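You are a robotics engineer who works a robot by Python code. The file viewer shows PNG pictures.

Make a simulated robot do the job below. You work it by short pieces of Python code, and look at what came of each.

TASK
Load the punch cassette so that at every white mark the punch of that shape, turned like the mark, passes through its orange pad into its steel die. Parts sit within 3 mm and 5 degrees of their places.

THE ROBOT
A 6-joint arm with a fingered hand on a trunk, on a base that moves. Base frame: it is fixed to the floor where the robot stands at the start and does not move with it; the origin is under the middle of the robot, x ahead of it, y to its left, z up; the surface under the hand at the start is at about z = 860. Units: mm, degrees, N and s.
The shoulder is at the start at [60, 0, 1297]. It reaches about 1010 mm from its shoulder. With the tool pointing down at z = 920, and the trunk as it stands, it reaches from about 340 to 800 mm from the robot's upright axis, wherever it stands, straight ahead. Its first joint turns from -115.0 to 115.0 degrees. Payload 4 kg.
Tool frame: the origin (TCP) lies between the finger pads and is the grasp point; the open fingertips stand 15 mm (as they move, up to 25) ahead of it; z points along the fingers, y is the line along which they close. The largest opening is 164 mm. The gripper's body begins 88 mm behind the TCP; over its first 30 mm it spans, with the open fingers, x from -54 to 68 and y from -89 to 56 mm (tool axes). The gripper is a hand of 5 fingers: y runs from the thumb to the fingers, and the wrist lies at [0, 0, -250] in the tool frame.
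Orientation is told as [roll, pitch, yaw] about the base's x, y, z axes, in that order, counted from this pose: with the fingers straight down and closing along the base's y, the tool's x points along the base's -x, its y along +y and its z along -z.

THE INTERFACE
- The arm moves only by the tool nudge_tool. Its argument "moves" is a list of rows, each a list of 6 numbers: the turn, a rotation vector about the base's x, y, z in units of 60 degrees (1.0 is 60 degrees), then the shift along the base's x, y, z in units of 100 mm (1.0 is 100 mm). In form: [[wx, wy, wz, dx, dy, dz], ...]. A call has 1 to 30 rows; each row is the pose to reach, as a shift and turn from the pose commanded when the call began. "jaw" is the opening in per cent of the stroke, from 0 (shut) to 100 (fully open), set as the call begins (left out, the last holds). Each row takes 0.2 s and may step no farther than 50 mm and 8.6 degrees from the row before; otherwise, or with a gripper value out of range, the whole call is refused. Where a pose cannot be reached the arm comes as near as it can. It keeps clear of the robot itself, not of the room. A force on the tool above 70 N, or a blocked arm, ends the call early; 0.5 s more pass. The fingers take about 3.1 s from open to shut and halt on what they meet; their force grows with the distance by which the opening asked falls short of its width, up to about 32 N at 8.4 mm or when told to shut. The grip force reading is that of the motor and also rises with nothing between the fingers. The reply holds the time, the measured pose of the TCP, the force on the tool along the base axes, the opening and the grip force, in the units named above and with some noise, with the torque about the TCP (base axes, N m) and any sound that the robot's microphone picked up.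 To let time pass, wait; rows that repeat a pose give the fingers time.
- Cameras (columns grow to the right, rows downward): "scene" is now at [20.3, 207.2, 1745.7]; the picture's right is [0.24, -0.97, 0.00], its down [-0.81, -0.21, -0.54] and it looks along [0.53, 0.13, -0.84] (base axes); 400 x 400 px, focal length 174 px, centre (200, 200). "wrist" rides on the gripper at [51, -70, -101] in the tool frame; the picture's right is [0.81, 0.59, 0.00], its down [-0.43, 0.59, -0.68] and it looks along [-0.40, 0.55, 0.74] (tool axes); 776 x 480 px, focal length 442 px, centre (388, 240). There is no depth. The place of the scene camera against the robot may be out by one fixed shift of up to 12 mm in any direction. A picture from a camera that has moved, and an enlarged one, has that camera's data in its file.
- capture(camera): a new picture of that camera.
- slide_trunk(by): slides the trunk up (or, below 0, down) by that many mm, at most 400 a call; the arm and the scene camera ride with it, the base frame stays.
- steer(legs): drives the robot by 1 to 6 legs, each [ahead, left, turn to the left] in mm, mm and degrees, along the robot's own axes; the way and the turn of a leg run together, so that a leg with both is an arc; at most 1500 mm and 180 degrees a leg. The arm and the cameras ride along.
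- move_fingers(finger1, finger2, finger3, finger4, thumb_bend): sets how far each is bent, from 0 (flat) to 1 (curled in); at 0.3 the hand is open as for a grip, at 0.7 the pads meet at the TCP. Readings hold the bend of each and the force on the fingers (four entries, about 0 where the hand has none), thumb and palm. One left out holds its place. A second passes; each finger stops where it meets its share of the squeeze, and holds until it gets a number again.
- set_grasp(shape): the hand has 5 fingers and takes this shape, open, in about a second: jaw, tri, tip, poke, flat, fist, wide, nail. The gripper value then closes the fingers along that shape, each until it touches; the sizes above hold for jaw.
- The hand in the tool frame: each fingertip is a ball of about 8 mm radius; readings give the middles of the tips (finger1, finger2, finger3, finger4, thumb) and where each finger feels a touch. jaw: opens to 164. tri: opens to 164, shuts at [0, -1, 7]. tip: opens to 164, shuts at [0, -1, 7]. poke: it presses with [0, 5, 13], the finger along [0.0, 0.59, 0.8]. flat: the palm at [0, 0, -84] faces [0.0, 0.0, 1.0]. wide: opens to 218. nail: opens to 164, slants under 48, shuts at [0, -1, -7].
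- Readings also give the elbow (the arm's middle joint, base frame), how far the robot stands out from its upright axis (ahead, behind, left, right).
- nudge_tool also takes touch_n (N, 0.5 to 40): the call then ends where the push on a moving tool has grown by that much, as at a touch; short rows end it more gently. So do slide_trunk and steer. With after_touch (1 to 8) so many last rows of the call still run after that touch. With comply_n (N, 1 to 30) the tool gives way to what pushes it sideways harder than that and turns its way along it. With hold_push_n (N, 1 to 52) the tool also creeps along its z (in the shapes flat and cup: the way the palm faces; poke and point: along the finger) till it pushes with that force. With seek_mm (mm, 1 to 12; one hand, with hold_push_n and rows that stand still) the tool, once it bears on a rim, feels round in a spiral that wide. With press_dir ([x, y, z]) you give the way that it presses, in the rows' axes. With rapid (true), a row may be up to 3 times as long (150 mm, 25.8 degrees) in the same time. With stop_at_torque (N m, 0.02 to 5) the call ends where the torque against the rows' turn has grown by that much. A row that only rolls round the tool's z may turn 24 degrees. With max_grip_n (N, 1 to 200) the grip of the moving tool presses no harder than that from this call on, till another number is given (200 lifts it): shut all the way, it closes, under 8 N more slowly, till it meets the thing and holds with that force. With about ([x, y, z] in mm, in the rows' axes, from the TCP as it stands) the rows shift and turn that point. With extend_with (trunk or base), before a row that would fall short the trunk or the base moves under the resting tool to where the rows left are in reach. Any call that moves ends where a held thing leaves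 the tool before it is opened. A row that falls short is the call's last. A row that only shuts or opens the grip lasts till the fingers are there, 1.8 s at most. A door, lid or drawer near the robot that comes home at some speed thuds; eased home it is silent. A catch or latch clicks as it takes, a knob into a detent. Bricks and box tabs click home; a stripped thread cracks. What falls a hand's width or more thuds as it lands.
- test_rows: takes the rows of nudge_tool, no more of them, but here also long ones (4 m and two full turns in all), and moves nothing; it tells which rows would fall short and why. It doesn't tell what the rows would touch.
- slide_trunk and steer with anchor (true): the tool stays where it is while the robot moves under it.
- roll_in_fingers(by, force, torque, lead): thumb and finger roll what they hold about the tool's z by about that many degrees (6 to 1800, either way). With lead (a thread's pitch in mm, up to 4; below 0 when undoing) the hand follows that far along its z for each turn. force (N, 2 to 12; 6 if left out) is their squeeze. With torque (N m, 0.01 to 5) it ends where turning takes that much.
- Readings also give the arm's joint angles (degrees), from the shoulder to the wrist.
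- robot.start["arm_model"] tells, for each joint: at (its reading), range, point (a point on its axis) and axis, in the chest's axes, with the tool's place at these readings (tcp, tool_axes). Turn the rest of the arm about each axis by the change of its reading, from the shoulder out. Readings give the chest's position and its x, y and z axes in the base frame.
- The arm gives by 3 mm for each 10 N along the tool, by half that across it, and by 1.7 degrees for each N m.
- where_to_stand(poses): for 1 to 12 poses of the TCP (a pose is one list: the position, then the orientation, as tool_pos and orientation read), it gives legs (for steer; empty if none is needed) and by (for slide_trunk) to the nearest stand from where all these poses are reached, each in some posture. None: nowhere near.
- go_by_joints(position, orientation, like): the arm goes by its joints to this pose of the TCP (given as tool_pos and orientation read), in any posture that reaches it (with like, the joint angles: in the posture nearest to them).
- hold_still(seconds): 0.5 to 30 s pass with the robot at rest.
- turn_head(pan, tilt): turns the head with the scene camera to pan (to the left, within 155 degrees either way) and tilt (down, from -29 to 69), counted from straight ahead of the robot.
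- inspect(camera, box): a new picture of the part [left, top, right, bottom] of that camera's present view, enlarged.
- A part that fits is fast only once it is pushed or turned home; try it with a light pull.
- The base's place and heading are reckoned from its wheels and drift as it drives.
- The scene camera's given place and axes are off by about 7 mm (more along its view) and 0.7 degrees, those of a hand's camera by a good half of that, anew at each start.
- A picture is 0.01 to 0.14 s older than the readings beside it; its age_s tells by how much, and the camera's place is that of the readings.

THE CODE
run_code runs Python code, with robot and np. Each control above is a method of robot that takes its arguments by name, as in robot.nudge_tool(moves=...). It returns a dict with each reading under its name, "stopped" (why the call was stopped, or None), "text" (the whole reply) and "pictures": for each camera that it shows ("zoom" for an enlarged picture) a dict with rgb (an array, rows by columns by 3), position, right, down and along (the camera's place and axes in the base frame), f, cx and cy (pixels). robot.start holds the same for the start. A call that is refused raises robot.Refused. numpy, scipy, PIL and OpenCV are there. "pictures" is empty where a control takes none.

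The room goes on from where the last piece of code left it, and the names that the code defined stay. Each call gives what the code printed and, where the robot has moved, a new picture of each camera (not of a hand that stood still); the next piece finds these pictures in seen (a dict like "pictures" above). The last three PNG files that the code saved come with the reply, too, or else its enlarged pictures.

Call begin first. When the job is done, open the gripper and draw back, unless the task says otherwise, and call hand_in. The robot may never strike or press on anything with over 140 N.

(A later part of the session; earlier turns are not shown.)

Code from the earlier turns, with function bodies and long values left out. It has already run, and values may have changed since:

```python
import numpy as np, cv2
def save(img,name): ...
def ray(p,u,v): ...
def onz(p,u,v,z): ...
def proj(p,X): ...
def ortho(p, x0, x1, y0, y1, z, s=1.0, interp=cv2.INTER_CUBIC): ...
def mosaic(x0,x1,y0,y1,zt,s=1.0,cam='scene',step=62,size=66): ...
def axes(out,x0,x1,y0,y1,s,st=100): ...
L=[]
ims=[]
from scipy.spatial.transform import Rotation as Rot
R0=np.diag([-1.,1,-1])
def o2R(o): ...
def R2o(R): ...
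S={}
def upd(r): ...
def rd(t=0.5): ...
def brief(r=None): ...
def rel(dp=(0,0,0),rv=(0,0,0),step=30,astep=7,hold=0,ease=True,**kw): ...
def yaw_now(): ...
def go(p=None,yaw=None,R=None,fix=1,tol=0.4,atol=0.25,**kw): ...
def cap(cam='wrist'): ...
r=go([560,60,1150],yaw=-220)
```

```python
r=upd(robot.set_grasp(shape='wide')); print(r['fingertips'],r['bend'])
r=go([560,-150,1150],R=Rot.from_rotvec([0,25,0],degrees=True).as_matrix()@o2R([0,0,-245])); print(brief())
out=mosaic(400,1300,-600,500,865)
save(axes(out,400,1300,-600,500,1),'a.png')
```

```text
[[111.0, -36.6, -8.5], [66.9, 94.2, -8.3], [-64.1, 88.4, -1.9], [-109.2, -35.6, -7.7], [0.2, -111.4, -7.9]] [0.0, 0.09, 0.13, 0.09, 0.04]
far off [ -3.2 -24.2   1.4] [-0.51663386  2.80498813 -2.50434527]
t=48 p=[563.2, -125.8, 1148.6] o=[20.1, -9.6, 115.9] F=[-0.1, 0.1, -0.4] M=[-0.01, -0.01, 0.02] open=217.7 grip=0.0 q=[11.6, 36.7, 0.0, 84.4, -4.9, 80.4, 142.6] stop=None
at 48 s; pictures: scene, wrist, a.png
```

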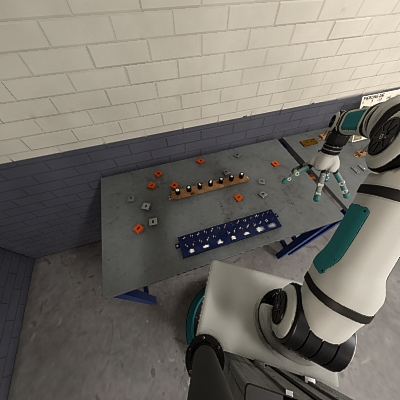

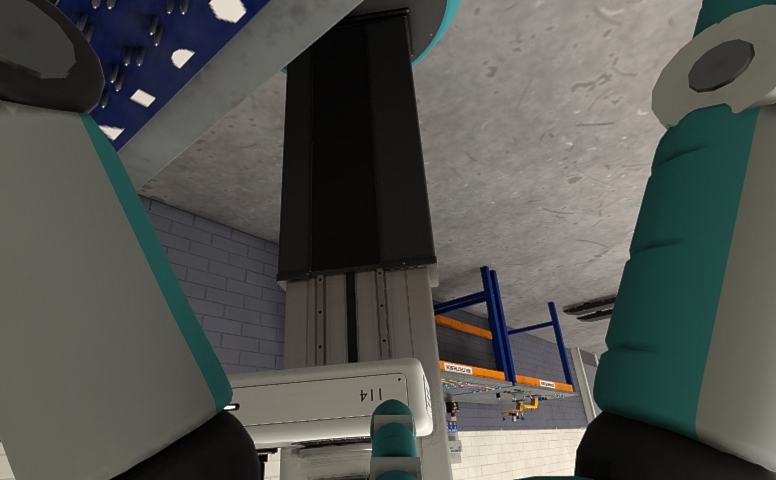

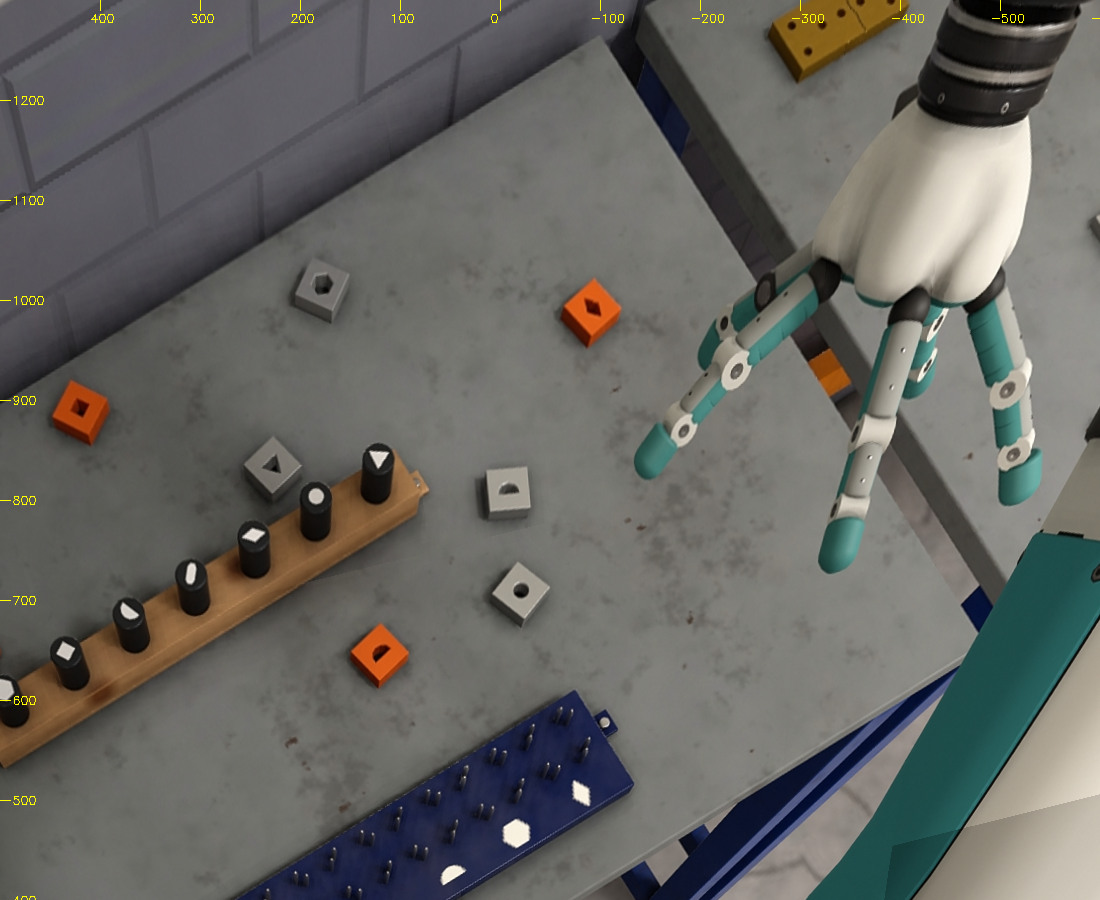

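```python
p=seen['wrist']
def onx(p,u,v,x):
    o,d=ray(p,u,v); return o+d*(x-o[0])/d[0]
for x in (150,175,200): print(x,onx(p,420,360,x).round(),onx(p,428,435,x).round())
for x in (-80,-50,-20): print(x,onx(p,436,262,x).round(),onx(p,277,275,x).round(),onx(p,410,10,x).round())
ps=seen['scene']
for z in (1100,1150,1200): print(z,onz(ps,213,260,z).round())
r=go([520,0,1150],yaw=-90); print(brief())
r=upd(robot.steer(legs=[[0,0,31.8]])); print(r['text'])
```

```text
150 [ 150. -108. 1116.] [ 150. -109. 1197.]
175 [ 175. -109. 1120.] [ 175. -110. 1198.]
200 [ 200. -111. 1125.] [ 200. -112. 1198.]
-80 [ -80. -142.  902.] [-80. 162. 892.] [ -80. -153.  217.]
-50 [ -50. -142.  914.] [-50. 150. 904.] [ -50. -153.  256.]
-20 [ -20. -142.  926.] [-20. 139. 917.] [ -20. -152.  295.]
1100 [ 187.  199. 1100.]
1150 [ 174.  199. 1150.]
1200 [ 161.  200. 1200.]
t=55 p=[520.0, 1.2, 1148.7] o=[-0.2, 0.1, -89.9] F=[0.3, 0.1, -0.1] M=[0.04, 0.02, 0.02] open=217.7 grip=0.0 q=[0.1, 14.2, 0.0, 115.7, 0.0, 50.2, -0.2] stop=None
time: 57.1
tool_pos: [445.2, 269.3, 1148.1]
orientation: [-0.3, -0.2, -58.9]
ft_force: [0.0, 0.0, -0.7]
moment: [-0.01, -0.02, 0.01]
opening: 217.7
grasp_force: 0.0
shape: wide
bend: [0.08, 0.0, 0.09, 0.03, 0.0]
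finger forces: [0.1, 0.0, 0.0, 0.0, 0.0, 0.1]
fingertips: [[109.2, -34.6, -6.9], [68.2, 95.6, -11.2], [-66.8, 91.5, -6.7], [-111.2, -35.3, -10.7], [0.0, -117.7, -13.7]]
joint angles: [0.0, 14.3, 0.0, 115.7, 0.0, 50.2, -0.1]
elbow: [158.7, 94.2, 1628.2]
trunk travel left (down, up): [-825.0, 165.0]
robot x, y, heading: [2.1, -1.1, 30.9]
stands out: [630.0, 338.0, 315.0, 308.0]
chest position: [1.8, 1.0, 1296.4]
chest axes: [[0.857, 0.5152, -0.0012], [-0.5152, 0.857, -0.0008], [0.0007, 0.0013, 1.0]]
head pan, tilt: [14.0, 57.1]
at 57 s; pictures: scene, wrist
```

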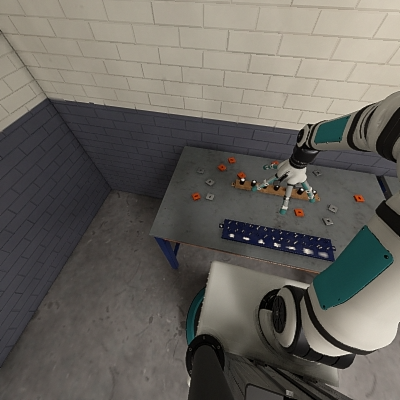

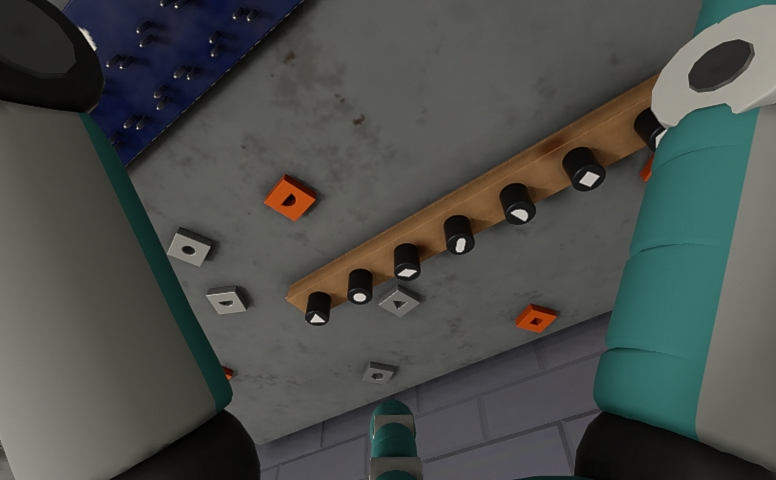

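```python
def Rz(a): return Rot.from_euler('z',a,degrees=True).as_matrix()
W={'th':-31.7,'t':np.zeros(3)}   # bench = Rz(th)*odo + t
def toB(p): return Rz(W['th'])@np.array(p,float)+W['t']
def upd(r):
    if 'tool_pos' in r:
        S['r']=r; S['p']=toB(r['tool_pos']); S['R']=Rz(W['th'])@o2R(r['orientation']); S['o']=R2o(S['R'])
        b=r['robot x, y, heading']; bb=toB([b[0],b[1],0]); S['base']=np.array([bb[0],bb[1],b[2]+W['th']])
        S['F']=Rz(W['th'])@np.array(r.get('mean force',r['ft_force']),float); S['M']=Rz(W['th'])@np.array(r['moment'],float)
    return r
def brief(r=None):
    r=r or S['r']
    return 't=%.0f p=%s o=%s F=%s M=%s open=%s grip=%s q=%s stop=%s'%(r['time'],S['p'].round(1).tolist(),S['o'].round(1).tolist(),S['F'].round(1).tolist(),S['M'].round(2).tolist(),r['opening'],r['grasp_force'],r['joint angles'],r['stopped'])
def rel(dp=(0,0,0),rv=(0,0,0),step=30,astep=7,hold=0,ease=True,**kw):
    Wi=Rz(-W['th'])
    dp=Wi@np.array(dp,float); rv=Wi@np.array(rv,float)
    n=max(1,int(np.ceil(max(np.linalg.norm(dp)/step,np.linalg.norm(rv)/astep)-1e-9)))
    fr=list(np.arange(1,n+1)/n)
    if ease and n>=3:
        m=n+2; w=np.ones(m); w[0]=w[-1]=1/3; w[1]=w[-2]=2/3
        fr=list(np.cumsum(w)/w.sum())
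    fr+= [1.0]*hold
    done=0.0; r=None
    while fr:
        ch=fr[:30]; fr=fr[30:]
        rows=[[float(a) for a in list(rv*(f-done)/60)+list(dp*(f-done)/100)] for f in ch]
        r=upd(robot.nudge_tool(moves=rows,**kw)); done=ch[-1]
        if r['stopped']: break
    return r
def yaw_now():
    r=S['r']; q=r['joint angles']; h=S['base'][2]
    est=-90-q[0]+h-q[6]
    y=S['o'][2]
    return y+360*round((est-y)/360)
def conv(p):
    p=dict(p); R=Rz(W['th'])
    p['position']=toB(p['position'])
    for k in ('right','down','along'): p[k]=R@np.array(p[k],float)
    p['tp']=S['p'].copy(); p['tR']=S['R'].copy(); p['base']=S['base'].copy(); p['tips']=np.array(S['r']['fingertips'])
    return p
def cap0(cam='wrist'): return conv(robot.capture(camera=cam)['pictures'][cam])
def drive(u,v,h=0,**kw):
    b=S['base']; d=Rz(-b[2])@np.array([u-b[0],v-b[1],0])
    r=upd(robot.steer(legs=[[float(d[0]),float(d[1]),float(h-b[2])]],**kw))
    if r['stopped']: print('STOP',r['stopped'])
    return r
rd()
drive(20,-105); print(S['base'],brief())
r=go([400,-60,1000],yaw=-90); print(brief())
```

```text
[  22.21339195 -102.57565607    0.2       ] t=59 p=[541.9, -98.7, 1149.3] o=[-0.2, 0.0, -89.7] F=[-0.2, 0.1, 0.2] M=[0.03, 0.02, 0.02] open=217.7 grip=0.1 q=[0.1, 14.3, 0.0, 115.7, 0.0, 50.2, -0.1] stop=None
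t=62 p=[398.1, -59.7, 999.3] o=[0.3, -0.1, -90.1] F=[-0.3, -0.2, 0.2] M=[-0.01, 0.01, 0.0] open=217.7 grip=0.0 q=[-7.0, 18.5, 0.0, 142.3, 0.0, 18.8, 7.4] stop=None
at 62 s; pictures: scene, wrist
```

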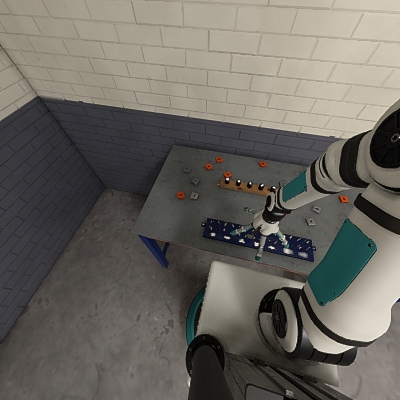

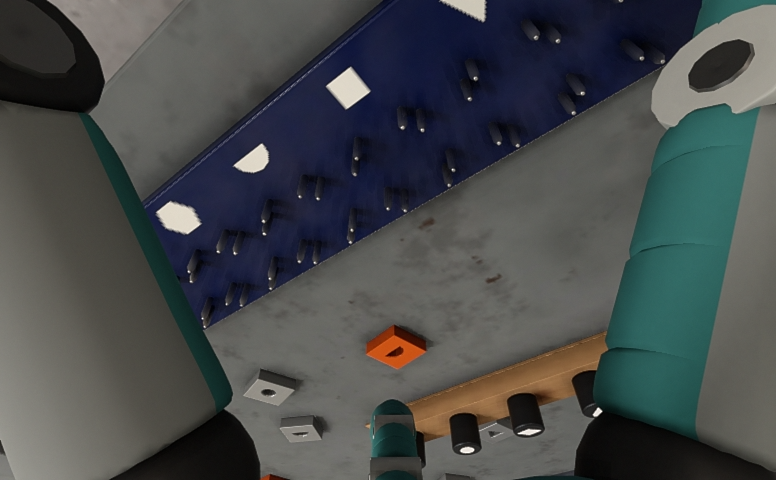

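```python
from scipy.optimize import least_squares
AM=robot.start['arm_model']; JI=[0,1,3,4,5,6]
def fk(q):
    R=np.eye(3); t=np.zeros(3)
    for k,i in enumerate(JI):
        Ri=Rot.from_rotvec(np.array(AM['axis'][i])/np.linalg.norm(AM['axis'][i])*(q[k]-AM['at'][i]),degrees=True).as_matrix(); c=np.array(AM['point'][i])
        t=t+R@(c-Ri@c); R=R@Ri
    return R@np.array(AM['tcp'])+t, R@np.array(AM['tool_axes']).T
def ik(p,R,yaw,base=None,cz=None):
    base=S['base'] if base is None else base
    cz=S['r']['chest position'][2] if cz is None else cz
    pc=Rz(-base[2])@(np.array(p,float)-np.array([base[0],base[1],cz])); Rc=Rz(-base[2])@R
    az=np.degrees(np.arctan2(pc[1],pc[0]-60))
    q0=[-az,35,100,0,45,-90+az-(yaw-base[2])]
    def f(q):
        a,b=fk(q); return np.r_[a-pc,5*Rot.from_matrix(b@Rc.T).as_rotvec(degrees=True)]
    s=least_squares(f,q0); q=s.x
    lim=np.array([AM['range'][i] for i in JI])
    return q,(np.min(np.minimum(q-lim[:,0],lim[:,1]-q)) if s.cost<1 else -99)
print(ik(S['p'],S['R'],-90))
p0=cap0()
CAMt=p0['tR'].T@(p0['position']-p0['tp']); CAMR=p0['tR'].T@np.stack([p0['right'],p0['down'],p0['along']],1)
print(CAMt,CAMR)
def lookpose(T,yaw,dist,uv=(400,130),R=None):
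    R=o2R([0,0,yaw]) if R is None else R
    d=CAMR@np.array([(uv[0]-388)/442,(uv[1]-240)/442,1]); d/=np.linalg.norm(d)
    return np.array(T,float)-R@(CAMt+d*dist),R
views=[]
plan=[]
for yaw,dist,T in [(-90,330,(430,-190,870)),(-130,260,(430,-190,870)),(-170,330,(420,-110,870)),(-205,240,(420,-110,870)),(-240,330,(420,-110,870)),(-240,220,(420,-190,870)),(-145,210,(430,-260,870)),(-50,260,(440,-30,870)),(-10,330,(420,-110,870)),(30,240,(420,-110,870)),(65,300,(420,-110,870)),(35,200,(420,-30,870))]:
    p,R=lookpose(T,yaw,dist); q,m=ik(p,R,yaw); print(yaw,p.round(),q.round(),round(m))
    plan.append((yaw,p,m))
```

```text
(array([ -7.8229081 ,  18.64573778, 142.21224925,  -0.61555478,
        18.93073559,   8.70398608]), np.float64(4.787750746363969))
[  51.4717005   -69.49198272 -100.9552296 ] [[ 0.80737101 -0.43507551 -0.39858723]
 [ 0.59017349  0.59393807  0.54688704]
 [-0.00121902 -0.67664112  0.73627036]]
-90 [ 367. -156. 1059.] [ 10.   4. 148.  -0.  28. -10.] -1
-130 [ 413. -155.  997.] [  9.  21. 139.  -0.  20.  31.] 8
-170 [ 443.  -42. 1059.] [-10.  13. 135.  -0.  32.  90.] 12
-205 [441. -90. 980.] [ -2.  26. 135.  -0.  20. 117.] 12
-240 [ 492. -108. 1059.] [  1.  19. 127.  -0.  35. 150.] 20
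-240 [ 439. -185.  962.] [ 13.  29. 133.  -0.  18. 137.] 14
-145 [ 424. -246.  953.] [ 23.  31. 132.  -0.  17.  33.] 15
-50 [403. -40. 997.] [-11.  20. 141.  -0.  20. -29.] 6
-10 [ 375. -166. 1059.] [ 12.   5. 146.  -0.  29. -92.] 1
30 [ 424. -139.  980.] [   6.   24.  137.   -0.   18. -126.] 10
65 [ 455. -156. 1032.] [   8.   19.  133.   -0.   29. -163.] 9
35 [426. -39. 945.] [ -10.   31.  135.   -0.   14. -114.] 12
at 62 s; pictures: none, as the robot has not moved
```

```python
for yaw,p,m in plan:
    if m<3: p=p+np.array([25,0,0])
    r=go(p,yaw=yaw,fix=0)
    if r['stopped']: break
    rd(0.5); views.append(cap0())
print(brief())
def sheet(ims,n=3,s=0.66):
    ims=[cv2.resize(i,None,fx=s,fy=s,interpolation=cv2.INTER_AREA) for i in ims]
    while len(ims)%n: ims.append(np.zeros_like(ims[0]))
    return np.vstack([np.hstack(ims[i:i+n]) for i in range(0,len(ims),n)])
save(sheet([v['rgb'] for v in views]),'a.png')
for v in views: print((v['tR'].T@(v['position']-v['tp'])).round(2), Rot.from_matrix(CAMR.T@v['tR'].T@np.stack([v['right'],v['down'],v['along']],1)).as_rotvec(degrees=True).round(2))
```

```text
t=96 p=[423.1, -38.8, 945.6] o=[0.1, 0.0, 35.2] F=[0.1, -0.2, 0.2] M=[-0.01, 0.01, -0.04] open=217.7 grip=0.0 q=[-9.8, 30.8, 0.0, 135.6, 0.8, 13.4, -116.0] stop=None
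[  52.44  -72.54 -101.87] [ 0.02  0.15 -0.23]
[  51.9   -70.41 -101.77] [-0.09  0.04 -0.16]
[  51.12  -70.69 -100.7 ] [ 0.06  0.09 -0.15]
[  50.63  -70.25 -101.51] [ 0.   -0.   -0.15]
[  50.01  -71.28 -101.52] [ 0.1   0.07 -0.26]
[  50.36  -70.86 -101.74] [ 0.06 -0.07 -0.27]
[  50.31  -70.58 -100.22] [-0.19  0.1  -0.12]
[  53.58  -70.03 -102.24] [ 0.04  0.08 -0.02]
[  53.02  -71.09 -101.53] [ 0.   -0.03 -0.23]
[  51.1   -68.59 -102.56] [-0.02  0.02 -0.16]
[  51.17  -68.83 -102.25] [ 0.03 -0.02 -0.2 ]
[  51.66  -70.13 -102.42] [-0.06  0.09 -0.13]
at 96 s; pictures: scene, wrist, a.png
```

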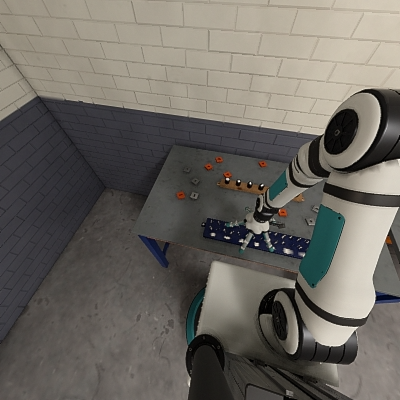

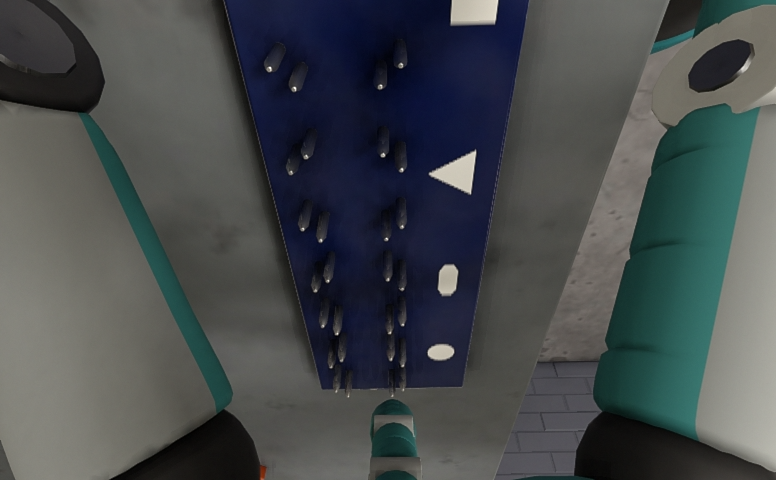

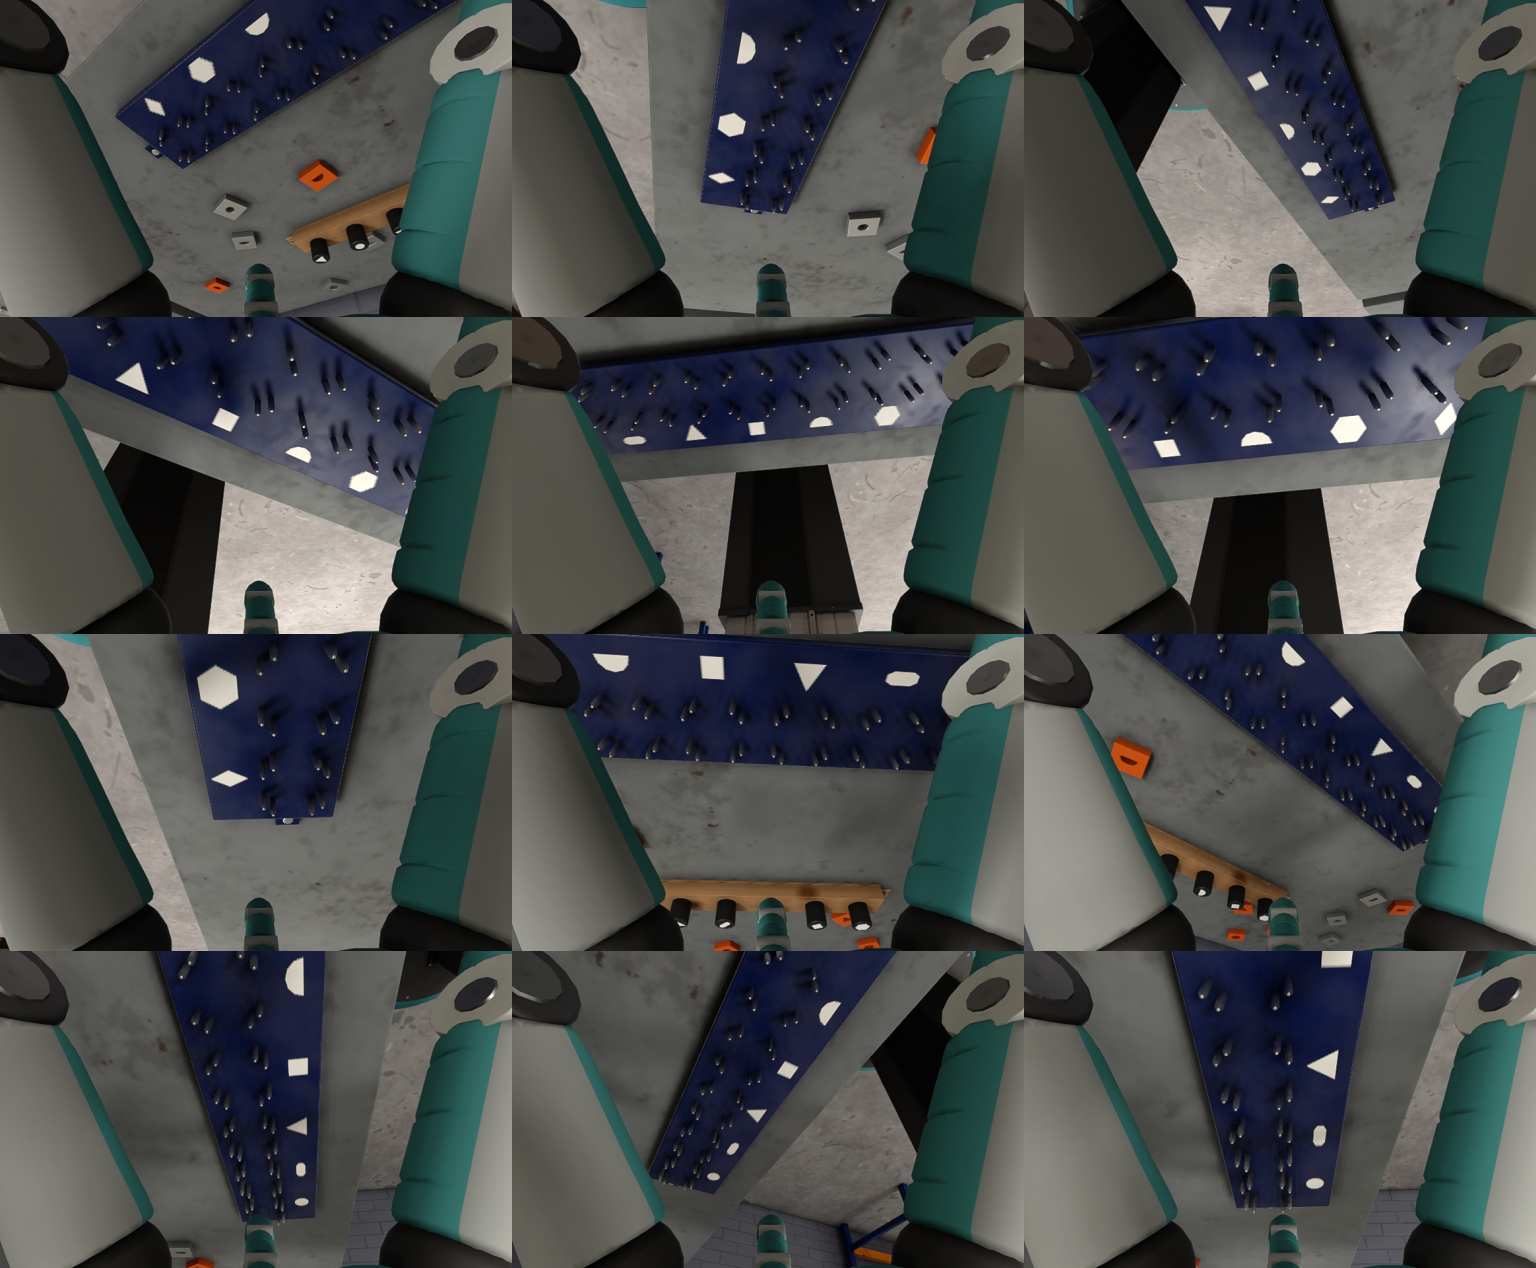

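```python
NAMES=['circle','oblong','tri','square','half','hex','diamond']
MK={n:np.array([387.,119-76.4*i,872]) for i,n in enumerate(NAMES)}
def patch(p,c,half,s,z=None,interp=cv2.INTER_LINEAR):
    # returns top view (up=+u, left=+v), valid mask, and coordinate grids
    z=c[2] if z is None else z
    n=int(2*half*s); g=(np.arange(n)-(n-1)/2)/s
    X,Y=np.meshgrid(c[0]-g,c[1]-g,indexing='ij')
    uv=proj(p,np.stack([X,Y,np.full_like(X,z)],-1)).astype(np.float32)
    H,Wd=p['rgb'].shape[:2]
    ok=(uv[...,0]>1)&(uv[...,0]<Wd-1)&(uv[...,1]>1)&(uv[...,1]<H-1)
    return cv2.remap(np.ascontiguousarray(p['rgb']),uv[...,0]-0.5,uv[...,1]-0.5,interp),ok,X,Y
AREA={}
def findmark(p,c,half=28,s=4):
    if (np.array(c)-p['position'])@p['along']<50: return None
    im,ok,X,Y=patch(p,c,half,s)
    f=im.astype(float); g=f[...,0]
    if ok.mean()<0.3: return None
    blue=(f[...,2]>f[...,0]+8)&(f[...,2]>f[...,1]+5)&ok
    if blue.mean()<0.15: return None
    lo=np.median(g[blue])
    m=((g>lo+70)&ok&(f[...,1]<f[...,0]+15)).astype(np.uint8)
    n,lab,st,ce=cv2.connectedComponentsWithStats(m)
    best=None
    for i in range(1,n):
        a=st[i,4]/s/s
        if a<120 or a>800: continue
        mi=(lab==i).astype(np.uint8)
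        d1=cv2.dilate(mi,np.ones((13,13),np.uint8))>0; d2=cv2.dilate(mi,np.ones((21,21),np.uint8))>0
        ring=d2&~d1
        if not ok[d1].all() or d1[0].any() or d1[-1].any() or d1[:,0].any() or d1[:,-1].any(): continue
        if blue[ring].mean()<0.9: continue
        hi=np.median(g[cv2.erode(mi,np.ones((9,9),np.uint8))>0]); lo2=np.median(g[ring])
        w=np.clip(((g-lo2)/(hi-lo2)-0.5)*3+0.5,0,1)*d1
        best=(np.array([(w*X).sum()/w.sum(),(w*Y).sum()/w.sum(),c[2]]),w.sum()/s/s)
    return best
obs=[]
for k,v in enumerate(views):
    s_=''
    for i,n in enumerate(NAMES):
        b=findmark(v,MK[n])
        if b is not None:
            obs.append((k,i,proj(v,b[0]))); s_+=' %s(%.1f,%.1f,a%.0f)'%(n,b[0][0],b[0][1],b[1])
    print(k,s_)
def camcorr(p,x,mode):
    q=dict(p)
    if mode=='tool':
        Rc=p['tR']@CAMR; pos=p['tp']+p['tR']@CAMt
    else:
        Rc=np.stack([p['right'],p['down'],p['along']],1); pos=p['position']
    q['position']=pos+Rc@CAMR.T@x[:3]
    Rc=Rc@Rot.from_rotvec(x[3:6],degrees=True).as_matrix()
    q['right'],q['down'],q['along']=Rc.T
    if len(x)>6: q['f']=p['f']*(1+x[6]/100)
    return q
for mode in ('tool','cam'):
  for usef in (0,1):
    def res(x):
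        cs=[camcorr(v,x[:7] if usef else x[:6],mode) for v in views]; P=x[7:].reshape(7,3)
        return np.r_[np.concatenate([proj(cs[k],P[i])-uv for k,i,uv in obs]),x[2]*1.0,x[6]*0.1]
    x0=np.r_[np.zeros(7),np.concatenate([MK[n] for n in NAMES])]
    s=least_squares(res,x0,loss='soft_l1'); print(mode,usef,np.sqrt(np.mean(s.fun**2)),s.x[:7].round(2)); print(s.x[7:].reshape(7,3).round(1).tolist())
```

```text
0 
1 
2 
3 
4 
5 
6 
7 
8 
9 
10 
11 
Traceback (most recent call last):
  File "code14", line 62, in <module>
    s=least_squares(res,x0,loss='soft_l1'); print(mode,usef,np.sqrt(np.mean(s.fun**2)),s.x[:7].round(2)); print(s.x[7:].reshape(7,3).round(1).tolist())
  File "code14", line 60, in res
    return np.r_[np.concatenate([proj(cs[k],P[i])-uv for k,i,uv in obs]),x[2]*1.0,x[6]*0.1]
                 ~~~~~~~~~~~~~~^^^^^^^^^^^^^^^^^^^^^^^^^^^^^^^^^^^^^^^^^
ValueError: need at least one array to concatenate
at 96 s; pictures: none, as the robot has not moved
```

```python
ims=[axes(ortho(views[k],320,520,-400,200,872,1.3),320,520,-400,200,1.3,50) for k in (0,2,4,7,8,10)]
save(sheet(ims,2,1),'a.png')
print(np.array(robot.start['pictures']['scene']['position']), toB([265,308,0]), toB([506,-82,0]))
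```

```text
[  20.3  207.2 1745.7] [387.31021253 122.79983417   0.        ] [ 387.42174598 -335.65516642    0.        ]
at 96 s; pictures: a.png
```

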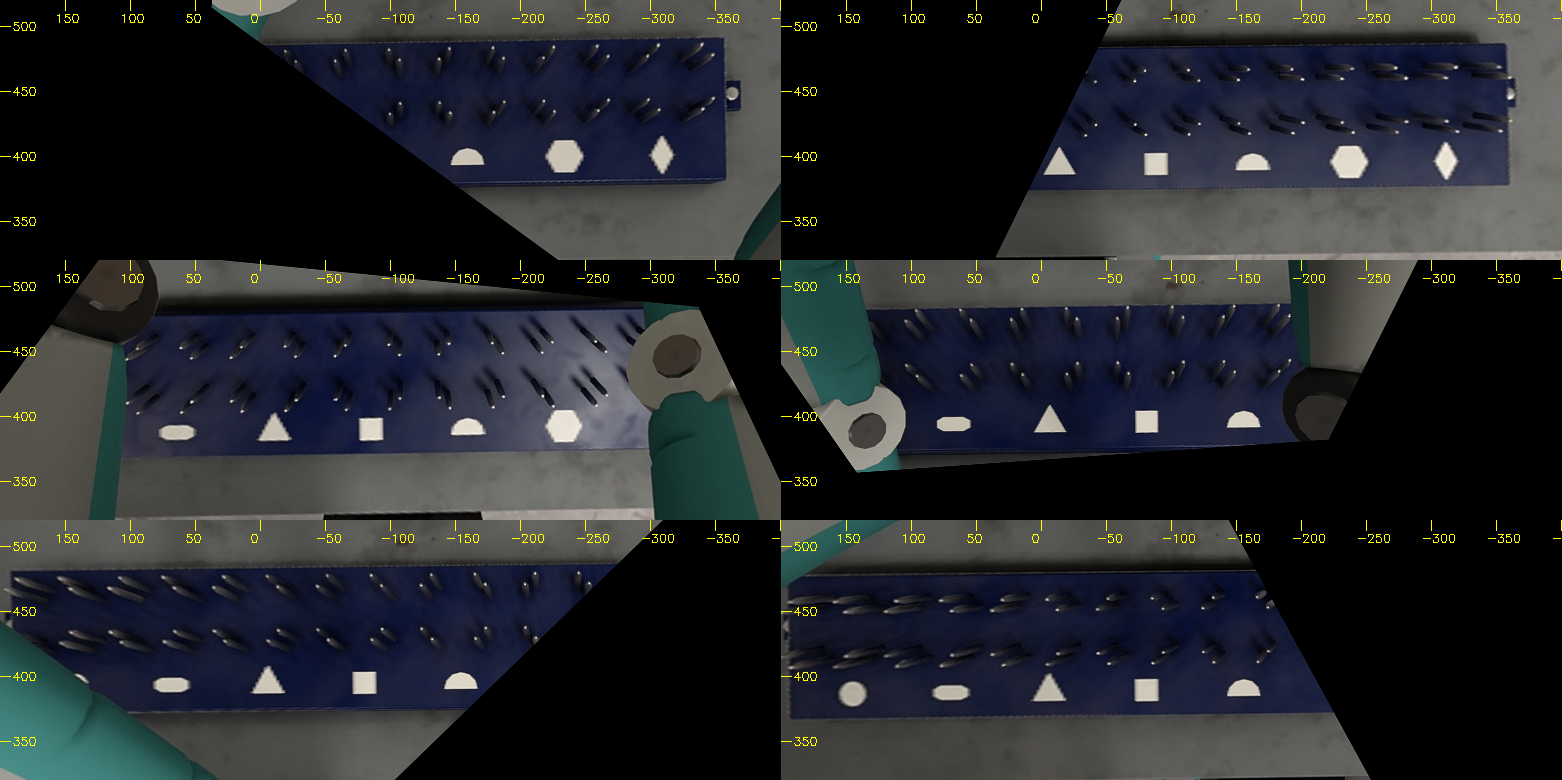

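```python
MK={n:np.array([391.+i,142-75*i,875]) for i,n in enumerate(NAMES)}
def getobs(views):
    obs=[]
    for k,v in enumerate(views):
        s_=''
        for i,n in enumerate(NAMES):
            b=findmark(v,MK[n])
            if b is not None:
                obs.append((k,i,proj(v,b[0]))); s_+=' %s(%.1f,%.1f,a%.0f)'%(n,b[0][0],b[0][1],b[1])
        print(k,s_)
    return obs
obs=getobs(views)
for mode in ('tool','cam'):
  for usef in (0,1):
    def res(x):
        cs=[camcorr(v,x[:7] if usef else x[:6],mode) for v in views]; P=x[7:].reshape(7,3)
        return np.r_[np.concatenate([proj(cs[k],P[i])-uv for k,i,uv in obs]),x[2]*1.0,x[6]*0.1]
    x0=np.r_[np.zeros(7),np.concatenate([MK[n] for n in NAMES])]
    s=least_squares(res,x0,loss='soft_l1'); print(mode,usef,np.sqrt(np.mean(s.fun**2)),s.x[:7].round(2)); print(s.x[7:].reshape(7,3).round(1).tolist())
```

```text
0  half(398.1,-158.7,a248) hex(399.3,-232.7,a541) diamond(400.3,-306.8,a282)
1  half(397.8,-160.7,a244) hex(398.7,-234.6,a524) diamond(399.4,-308.8,a282)
2  tri(394.3,-13.3,a268) square(395.1,-86.8,a288) half(395.8,-160.3,a252) hex(396.6,-234.0,a535) diamond(397.4,-307.7,a275)
3  tri(391.4,-12.4,a272) square(392.3,-86.1,a283) half(393.1,-159.5,a241) hex(394.1,-232.8,a526)
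4  oblong(389.6,62.3,a258) tri(391.0,-11.8,a287) square(392.1,-85.5,a299) half(393.3,-159.0,a252) hex(394.5,-232.5,a522)
5  square(392.4,-85.1,a284) half(393.5,-158.8,a247) hex(394.8,-232.4,a512)
6  hex(399.8,-234.8,a505) diamond(400.5,-307.9,a256)
7  oblong(393.1,66.1,a246) tri(394.0,-7.0,a267) square(395.0,-80.5,a282) half(395.8,-154.1,a246)
8  oblong(392.9,65.3,a259) tri(393.9,-8.1,a285) square(394.5,-81.6,a295) half(395.2,-154.9,a246)
9  circle(389.9,142.4,a294) oblong(390.9,67.9,a263) tri(391.7,-6.4,a286) square(392.7,-80.7,a284) half(393.4,-154.4,a245)
10  circle(387.8,140.9,a296) oblong(388.8,66.2,a265) tri(389.8,-8.4,a287) square(390.7,-82.6,a297) half(391.6,-156.5,a248)
11  circle(388.0,140.7,a292) oblong(389.0,66.3,a259) tri(389.9,-8.2,a272)
tool 0 0.8675852449952701 [-1.21 -3.59 -0.    0.39  0.36 -0.6   0.  ]
[[388.8, 139.0, 870.0], [390.7, 62.1, 872.3], [392.4, -10.9, 871.7], [394.1, -85.1, 871.9], [395.6, -159.1, 872.0], [397.4, -233.1, 871.6], [399.1, -308.1, 870.3]]
tool 1 0.8488508787597114 [-1.85 -2.53  0.01  0.39  0.33 -0.56 -0.77]
[[388.8, 140.5, 870.9], [390.9, 62.3, 873.7], [392.5, -10.9, 873.1], [394.1, -85.0, 873.3], [395.6, -159.1, 873.5], [397.4, -233.1, 873.0], [399.0, -308.5, 871.5]]
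cam 0 0.8648408889866797 [-0.12 -4.27 -0.03  0.02  0.37 -0.58  0.  ]
[[388.1, 136.7, 875.5], [389.4, 64.6, 873.0], [391.3, -9.6, 872.5], [393.2, -83.6, 872.8], [395.0, -158.1, 872.6], [397.2, -232.7, 872.5], [398.8, -308.4, 871.6]]
cam 1 0.861456860590174 [ 0.38 -4.89 -0.04  0.03  0.37 -0.6   0.48]
[[388.1, 136.0, 874.7], [389.3, 64.6, 872.0], [391.2, -9.6, 871.5], [393.2, -83.7, 871.8], [395.0, -158.2, 871.6], [397.2, -232.6, 871.5], [398.9, -308.2, 870.8]]
at 96 s; pictures: none, as the robot has not moved
```

```python
z1=conv(robot.inspect(camera='wrist',box=[240,20,440,200])['pictures']['zoom'])
z2=conv(robot.inspect(camera='wrist',box=[280,180,480,400])['pictures']['zoom'])
print(z1['rgb'].shape,z1['f'],z1['cx'],z1['cy'],z2['rgb'].shape)
save(np.vstack([z1['rgb'],z2['rgb']]),'a.png')
```

```text
(480, 776, 3) 1178.7 516.0 586.7 (480, 776, 3)
at 96 s; pictures: a.png
```

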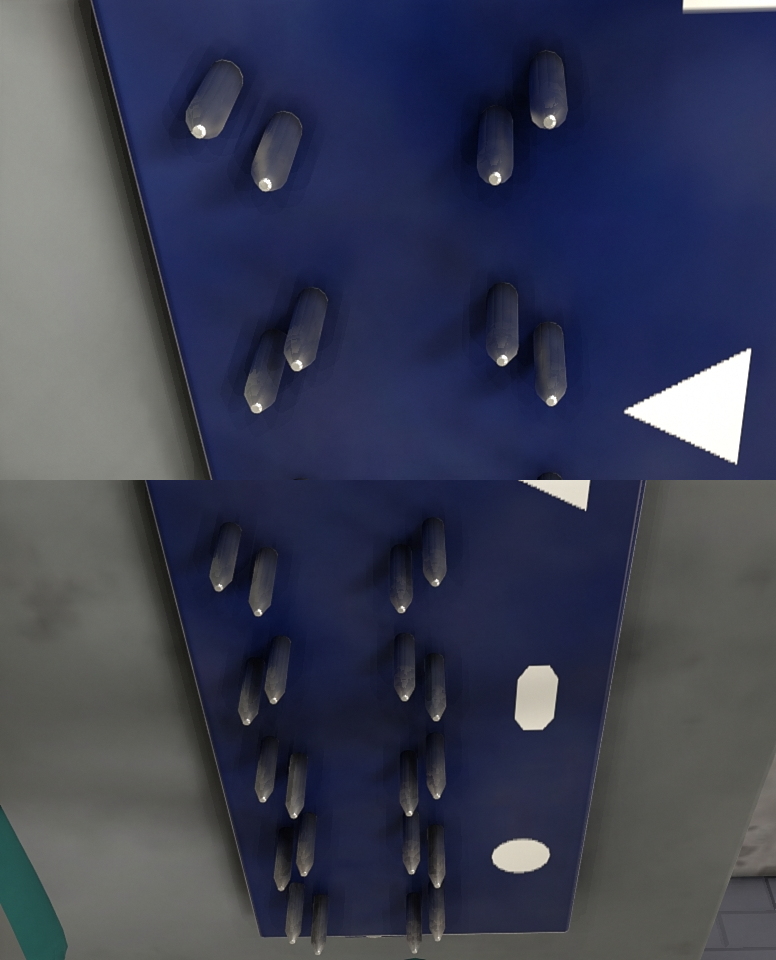

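```python
XC=np.array([-0.12,-4.27,-0.03,0.02,0.37,-0.58])
def dots(p,thr=35):
    g=p['rgb'][...,0].astype(np.float32)
    th=g-cv2.morphologyEx(g,cv2.MORPH_OPEN,cv2.getStructuringElement(cv2.MORPH_ELLIPSE,(7,7)))
    sm=cv2.GaussianBlur(th,(0,0),0.9)
    mx=(sm==cv2.dilate(sm,np.ones((5,5),np.uint8)))&(sm>thr)
    out=[]
    for r_,c_ in zip(*np.nonzero(mx)):
        if r_<4 or c_<4 or r_>g.shape[0]-5 or c_>g.shape[1]-5: continue
        w=th[r_-3:r_+4,c_-3:c_+4]; w=np.clip(w-0.4*w.max(),0,None)
        yy,xx=np.mgrid[-3:4,-3:4]
        out.append((c_+0.5+(w*xx).sum()/w.sum(),r_+0.5+(w*yy).sum()/w.sum()))
    return np.array(out).reshape(-1,2)
D=[dots(v,28) for v in views]
ims=[]
for z in (888,892,896):
    im=np.zeros((500,1600,3),np.uint8)
    for k,v in enumerate(views):
        c=camcorr(v,XC,'cam'); col=[int(a) for a in cv2.applyColorMap(np.uint8([[k*21]]),cv2.COLORMAP_HSV)[0,0]]
        for u_,v_ in D[k]:
            X=onz(c,u_,v_,z); cv2.circle(im,(int((50-X[1])*5),int((490-X[0])*5)),2,col,-1)
    ims.append(axes(im,390,490,-270,50,5,20))
save(np.vstack(ims),'a.png')
```

```text
at 96 s; pictures: a.png
```

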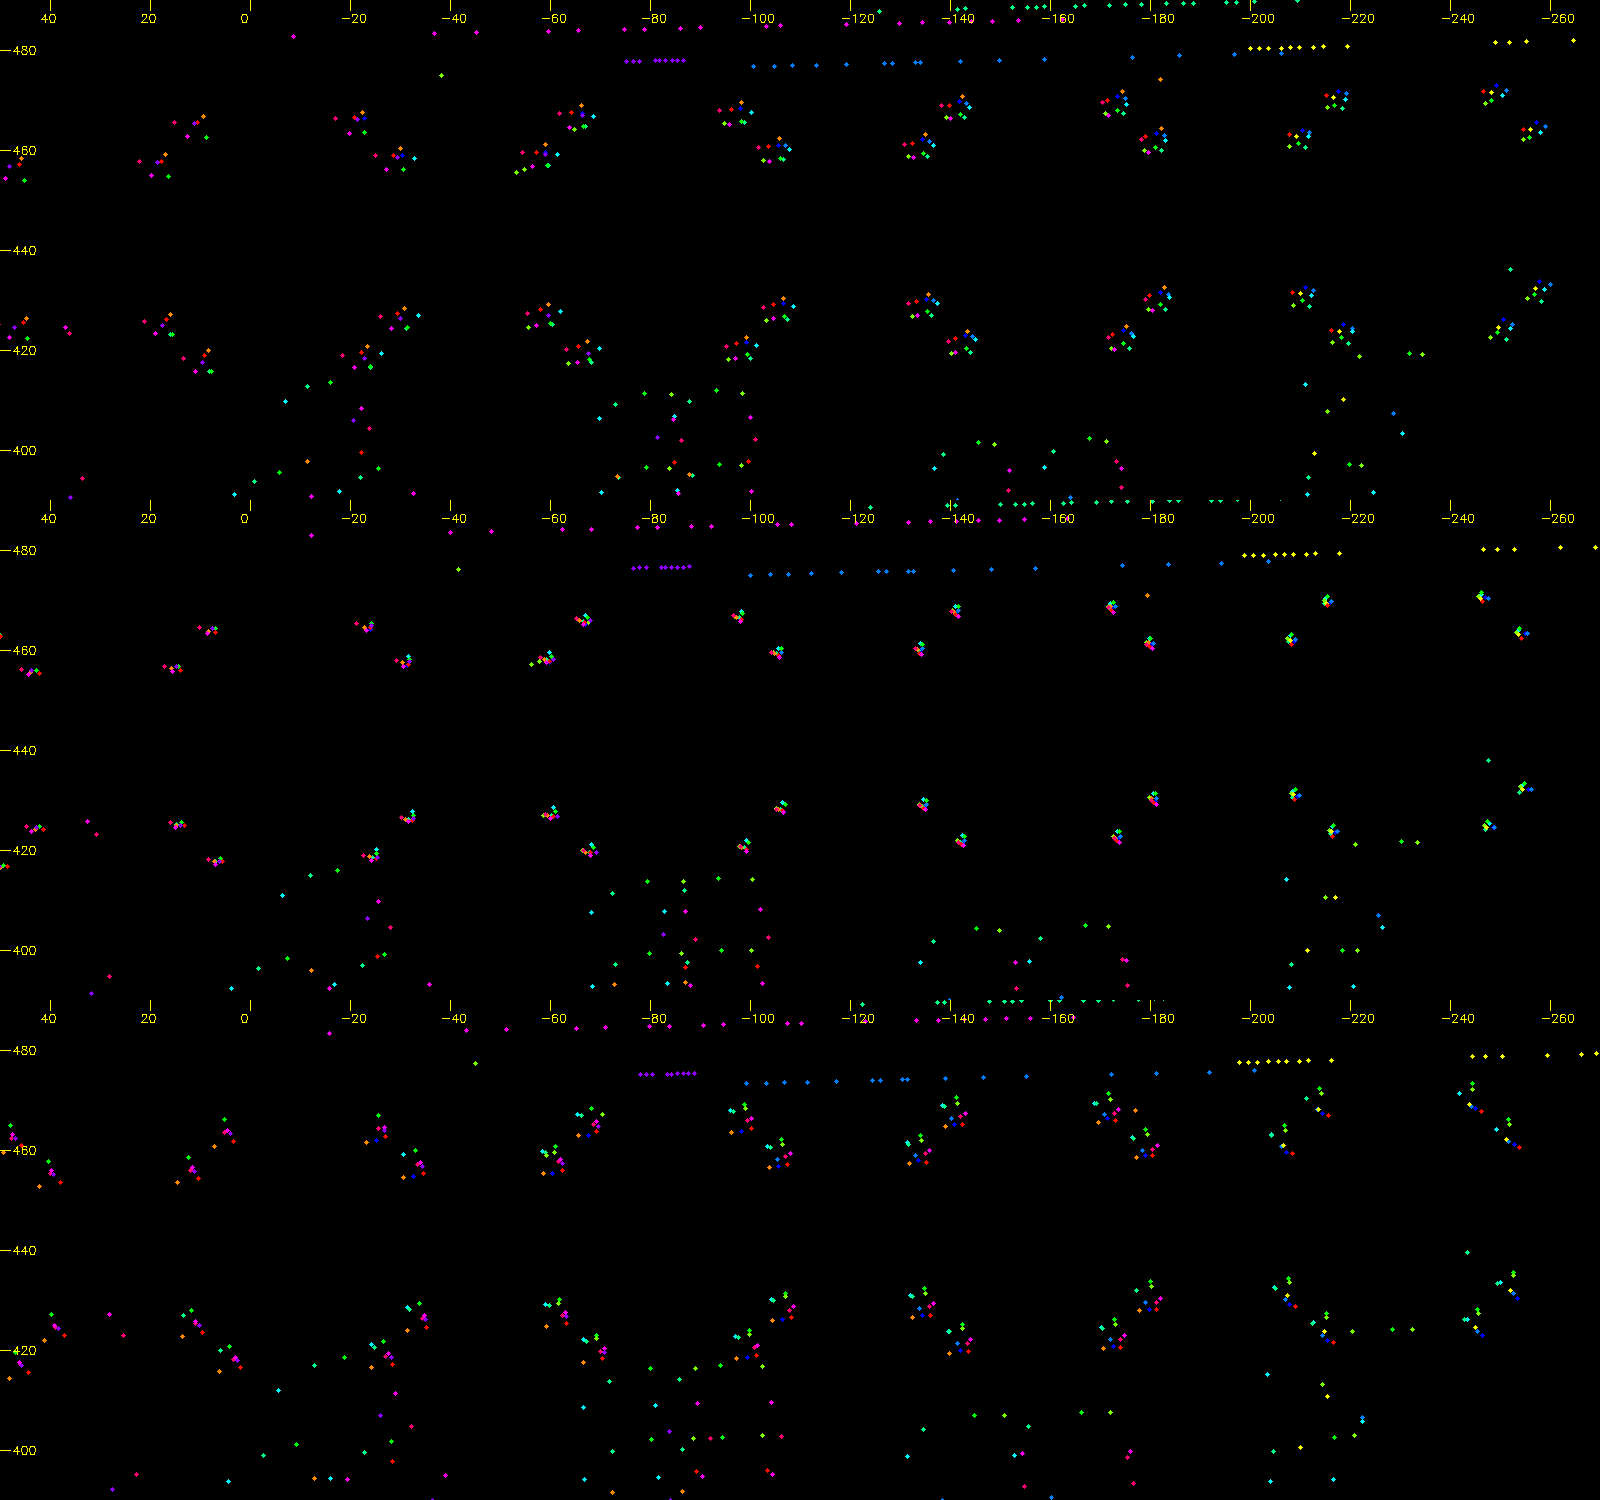

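```python
def casmodel(g):
    P,a,b,H=g[:4]
    pins=np.array([[sx*x,-(i-3)*P+sy*y,H] for i in range(7) for sx in (1,-1) for sy in (1,-1) for x,y in ((a,b),(b,a))])
    mk=np.array([[g[4+i],-(i-3)*P,0.2] for i in range(7)])
    return pins,mk
g0=np.r_[74.2,23.2,15.5,20,[-50]*7]
CAS=np.array([443.3,-82.6,872,1.4])
def casT(X,C=None):
    C=CAS if C is None else C
    return np.asarray(X,float)@Rz(C[3]).T+C[:3]
pins,mk=casmodel(g0)
def match(c,d,P,tol=4):
    uv=proj(c,P); out=[]
    if len(d)==0: return out
    for j,w in enumerate(uv):
        if (P[j]-c['position'])@c['along']<50: continue
        e=np.linalg.norm(d-w,axis=1); i=e.argmin()
        if e[i]<tol and np.linalg.norm(uv-d[i],axis=1).argmin()==j: out.append((j,d[i]))
    return out
XV=np.tile(XC,(len(views),1)); g=g0.copy()
for tol in (5,2,1.2):
    pins,mk=casmodel(g)
    M_=[match(camcorr(v,XV[k],'cam'),D[k],casT(pins),tol) for k,v in enumerate(views)]
    def res(x):
        g=x[:11]; pins,mk=casmodel(g); pins=casT(pins); mk=casT(mk); XV=x[12:].reshape(-1,6)
        cs=[camcorr(v,np.r_[XV[k],x[11]],'cam') for k,v in enumerate(views)]
        o=[(proj(cs[k],pins[[j for j,_ in m]])-np.array([d for _,d in m])).ravel() for k,m in enumerate(M_)]
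        o+=[proj(cs[k],mk[i])-uv for k,i,uv in obs]
        o+=[(XV-XV.mean(0))[:,:3].ravel()*0.05]
        return np.concatenate(o)
    s=least_squares(res,np.r_[g,0,XV.ravel()],loss='soft_l1',f_scale=0.3); g=s.x[:11]; XV=s.x[12:].reshape(-1,6)
    print([len(m) for m in M_],np.sqrt(np.mean(s.fun**2)),g.round(2),s.x[11])
print(XV.round(2))
TRUE=[camcorr(v,np.r_[XV[k],s.x[11]],'cam') for k,v in enumerate(views)]
for v,c in zip(views,TRUE):
    print((v['tR'].T@(c['position']-v['tp'])).round(2), Rot.from_matrix(CAMR.T@v['tR'].T@np.stack([c['right'],c['down'],c['along']],1)).as_rotvec(degrees=True).round(2))
```

```text
[32, 25, 34, 26, 40, 28, 16, 32, 44, 38, 40, 28] 0.236819841925811 [ 74.37  23.    15.56  19.69 -49.97 -49.94 -49.88 -49.91 -50.   -50.
 -50.11] 0.003079561367864918
[32, 25, 34, 26, 40, 27, 16, 32, 44, 38, 40, 28] 0.14655616018164055 [ 74.38  23.    15.57  19.69 -49.98 -49.95 -49.89 -49.92 -50.01 -50.01
 -50.12] -0.01562789441190288
[32, 25, 34, 26, 40, 26, 16, 32, 44, 38, 40, 28] 0.13988267272818355 [ 74.39  23.    15.57  19.69 -49.99 -49.95 -49.9  -49.93 -50.01 -50.01
 -50.13] -0.028247064464537376
[[-1.45 -3.02 -0.25  0.4   0.52 -0.39]
 [-0.96 -4.67 -0.14  0.32  0.61 -0.5 ]
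 [-2.62 -5.93 -0.97  0.16  0.65 -0.45]
 [-1.92 -5.01  0.39  0.17  0.83 -0.36]
 [-3.21 -4.39 -1.02  0.28  0.61 -0.28]
 [-1.68 -4.21 -0.    0.24  0.79 -0.29]
 [-0.68 -4.11 -1.37  0.36  0.38 -0.53]
 [-2.58 -4.23 -0.47  0.35  0.69 -0.4 ]
 [-2.55 -5.06 -0.23  0.08  0.77 -0.41]
 [-1.7  -4.71  0.93  0.19  0.69 -0.4 ]
 [-3.08 -4.62  0.21  0.27  0.66 -0.5 ]
 [-2.69 -2.71  1.82  0.2   0.6  -0.48]]
[  50.97  -75.56 -102.13] [ 0.42  0.67 -0.62]
[  50.92  -75.08 -101.9 ] [ 0.23  0.65 -0.66]
[  48.49  -76.6  -101.67] [ 0.22  0.74 -0.6 ]
[  48.7   -75.26 -101.13] [ 0.18  0.82 -0.51]
[  46.79  -75.65 -102.55] [ 0.39  0.68 -0.53]
[  48.67  -75.07 -101.76] [ 0.3   0.72 -0.56]
[  49.63  -74.69 -101.58] [ 0.17  0.49 -0.66]
[  50.99  -74.26 -102.71] [ 0.39  0.77 -0.42]
[  50.46  -76.15 -101.77] [ 0.08  0.74 -0.64]
[  49.39  -73.29 -101.64] [ 0.17  0.71 -0.55]
[  48.08  -73.45 -102.06] [ 0.3   0.64 -0.7 ]
[  48.96  -72.83 -100.6 ] [ 0.14  0.69 -0.6 ]
at 96 s; pictures: none, as the robot has not moved
```

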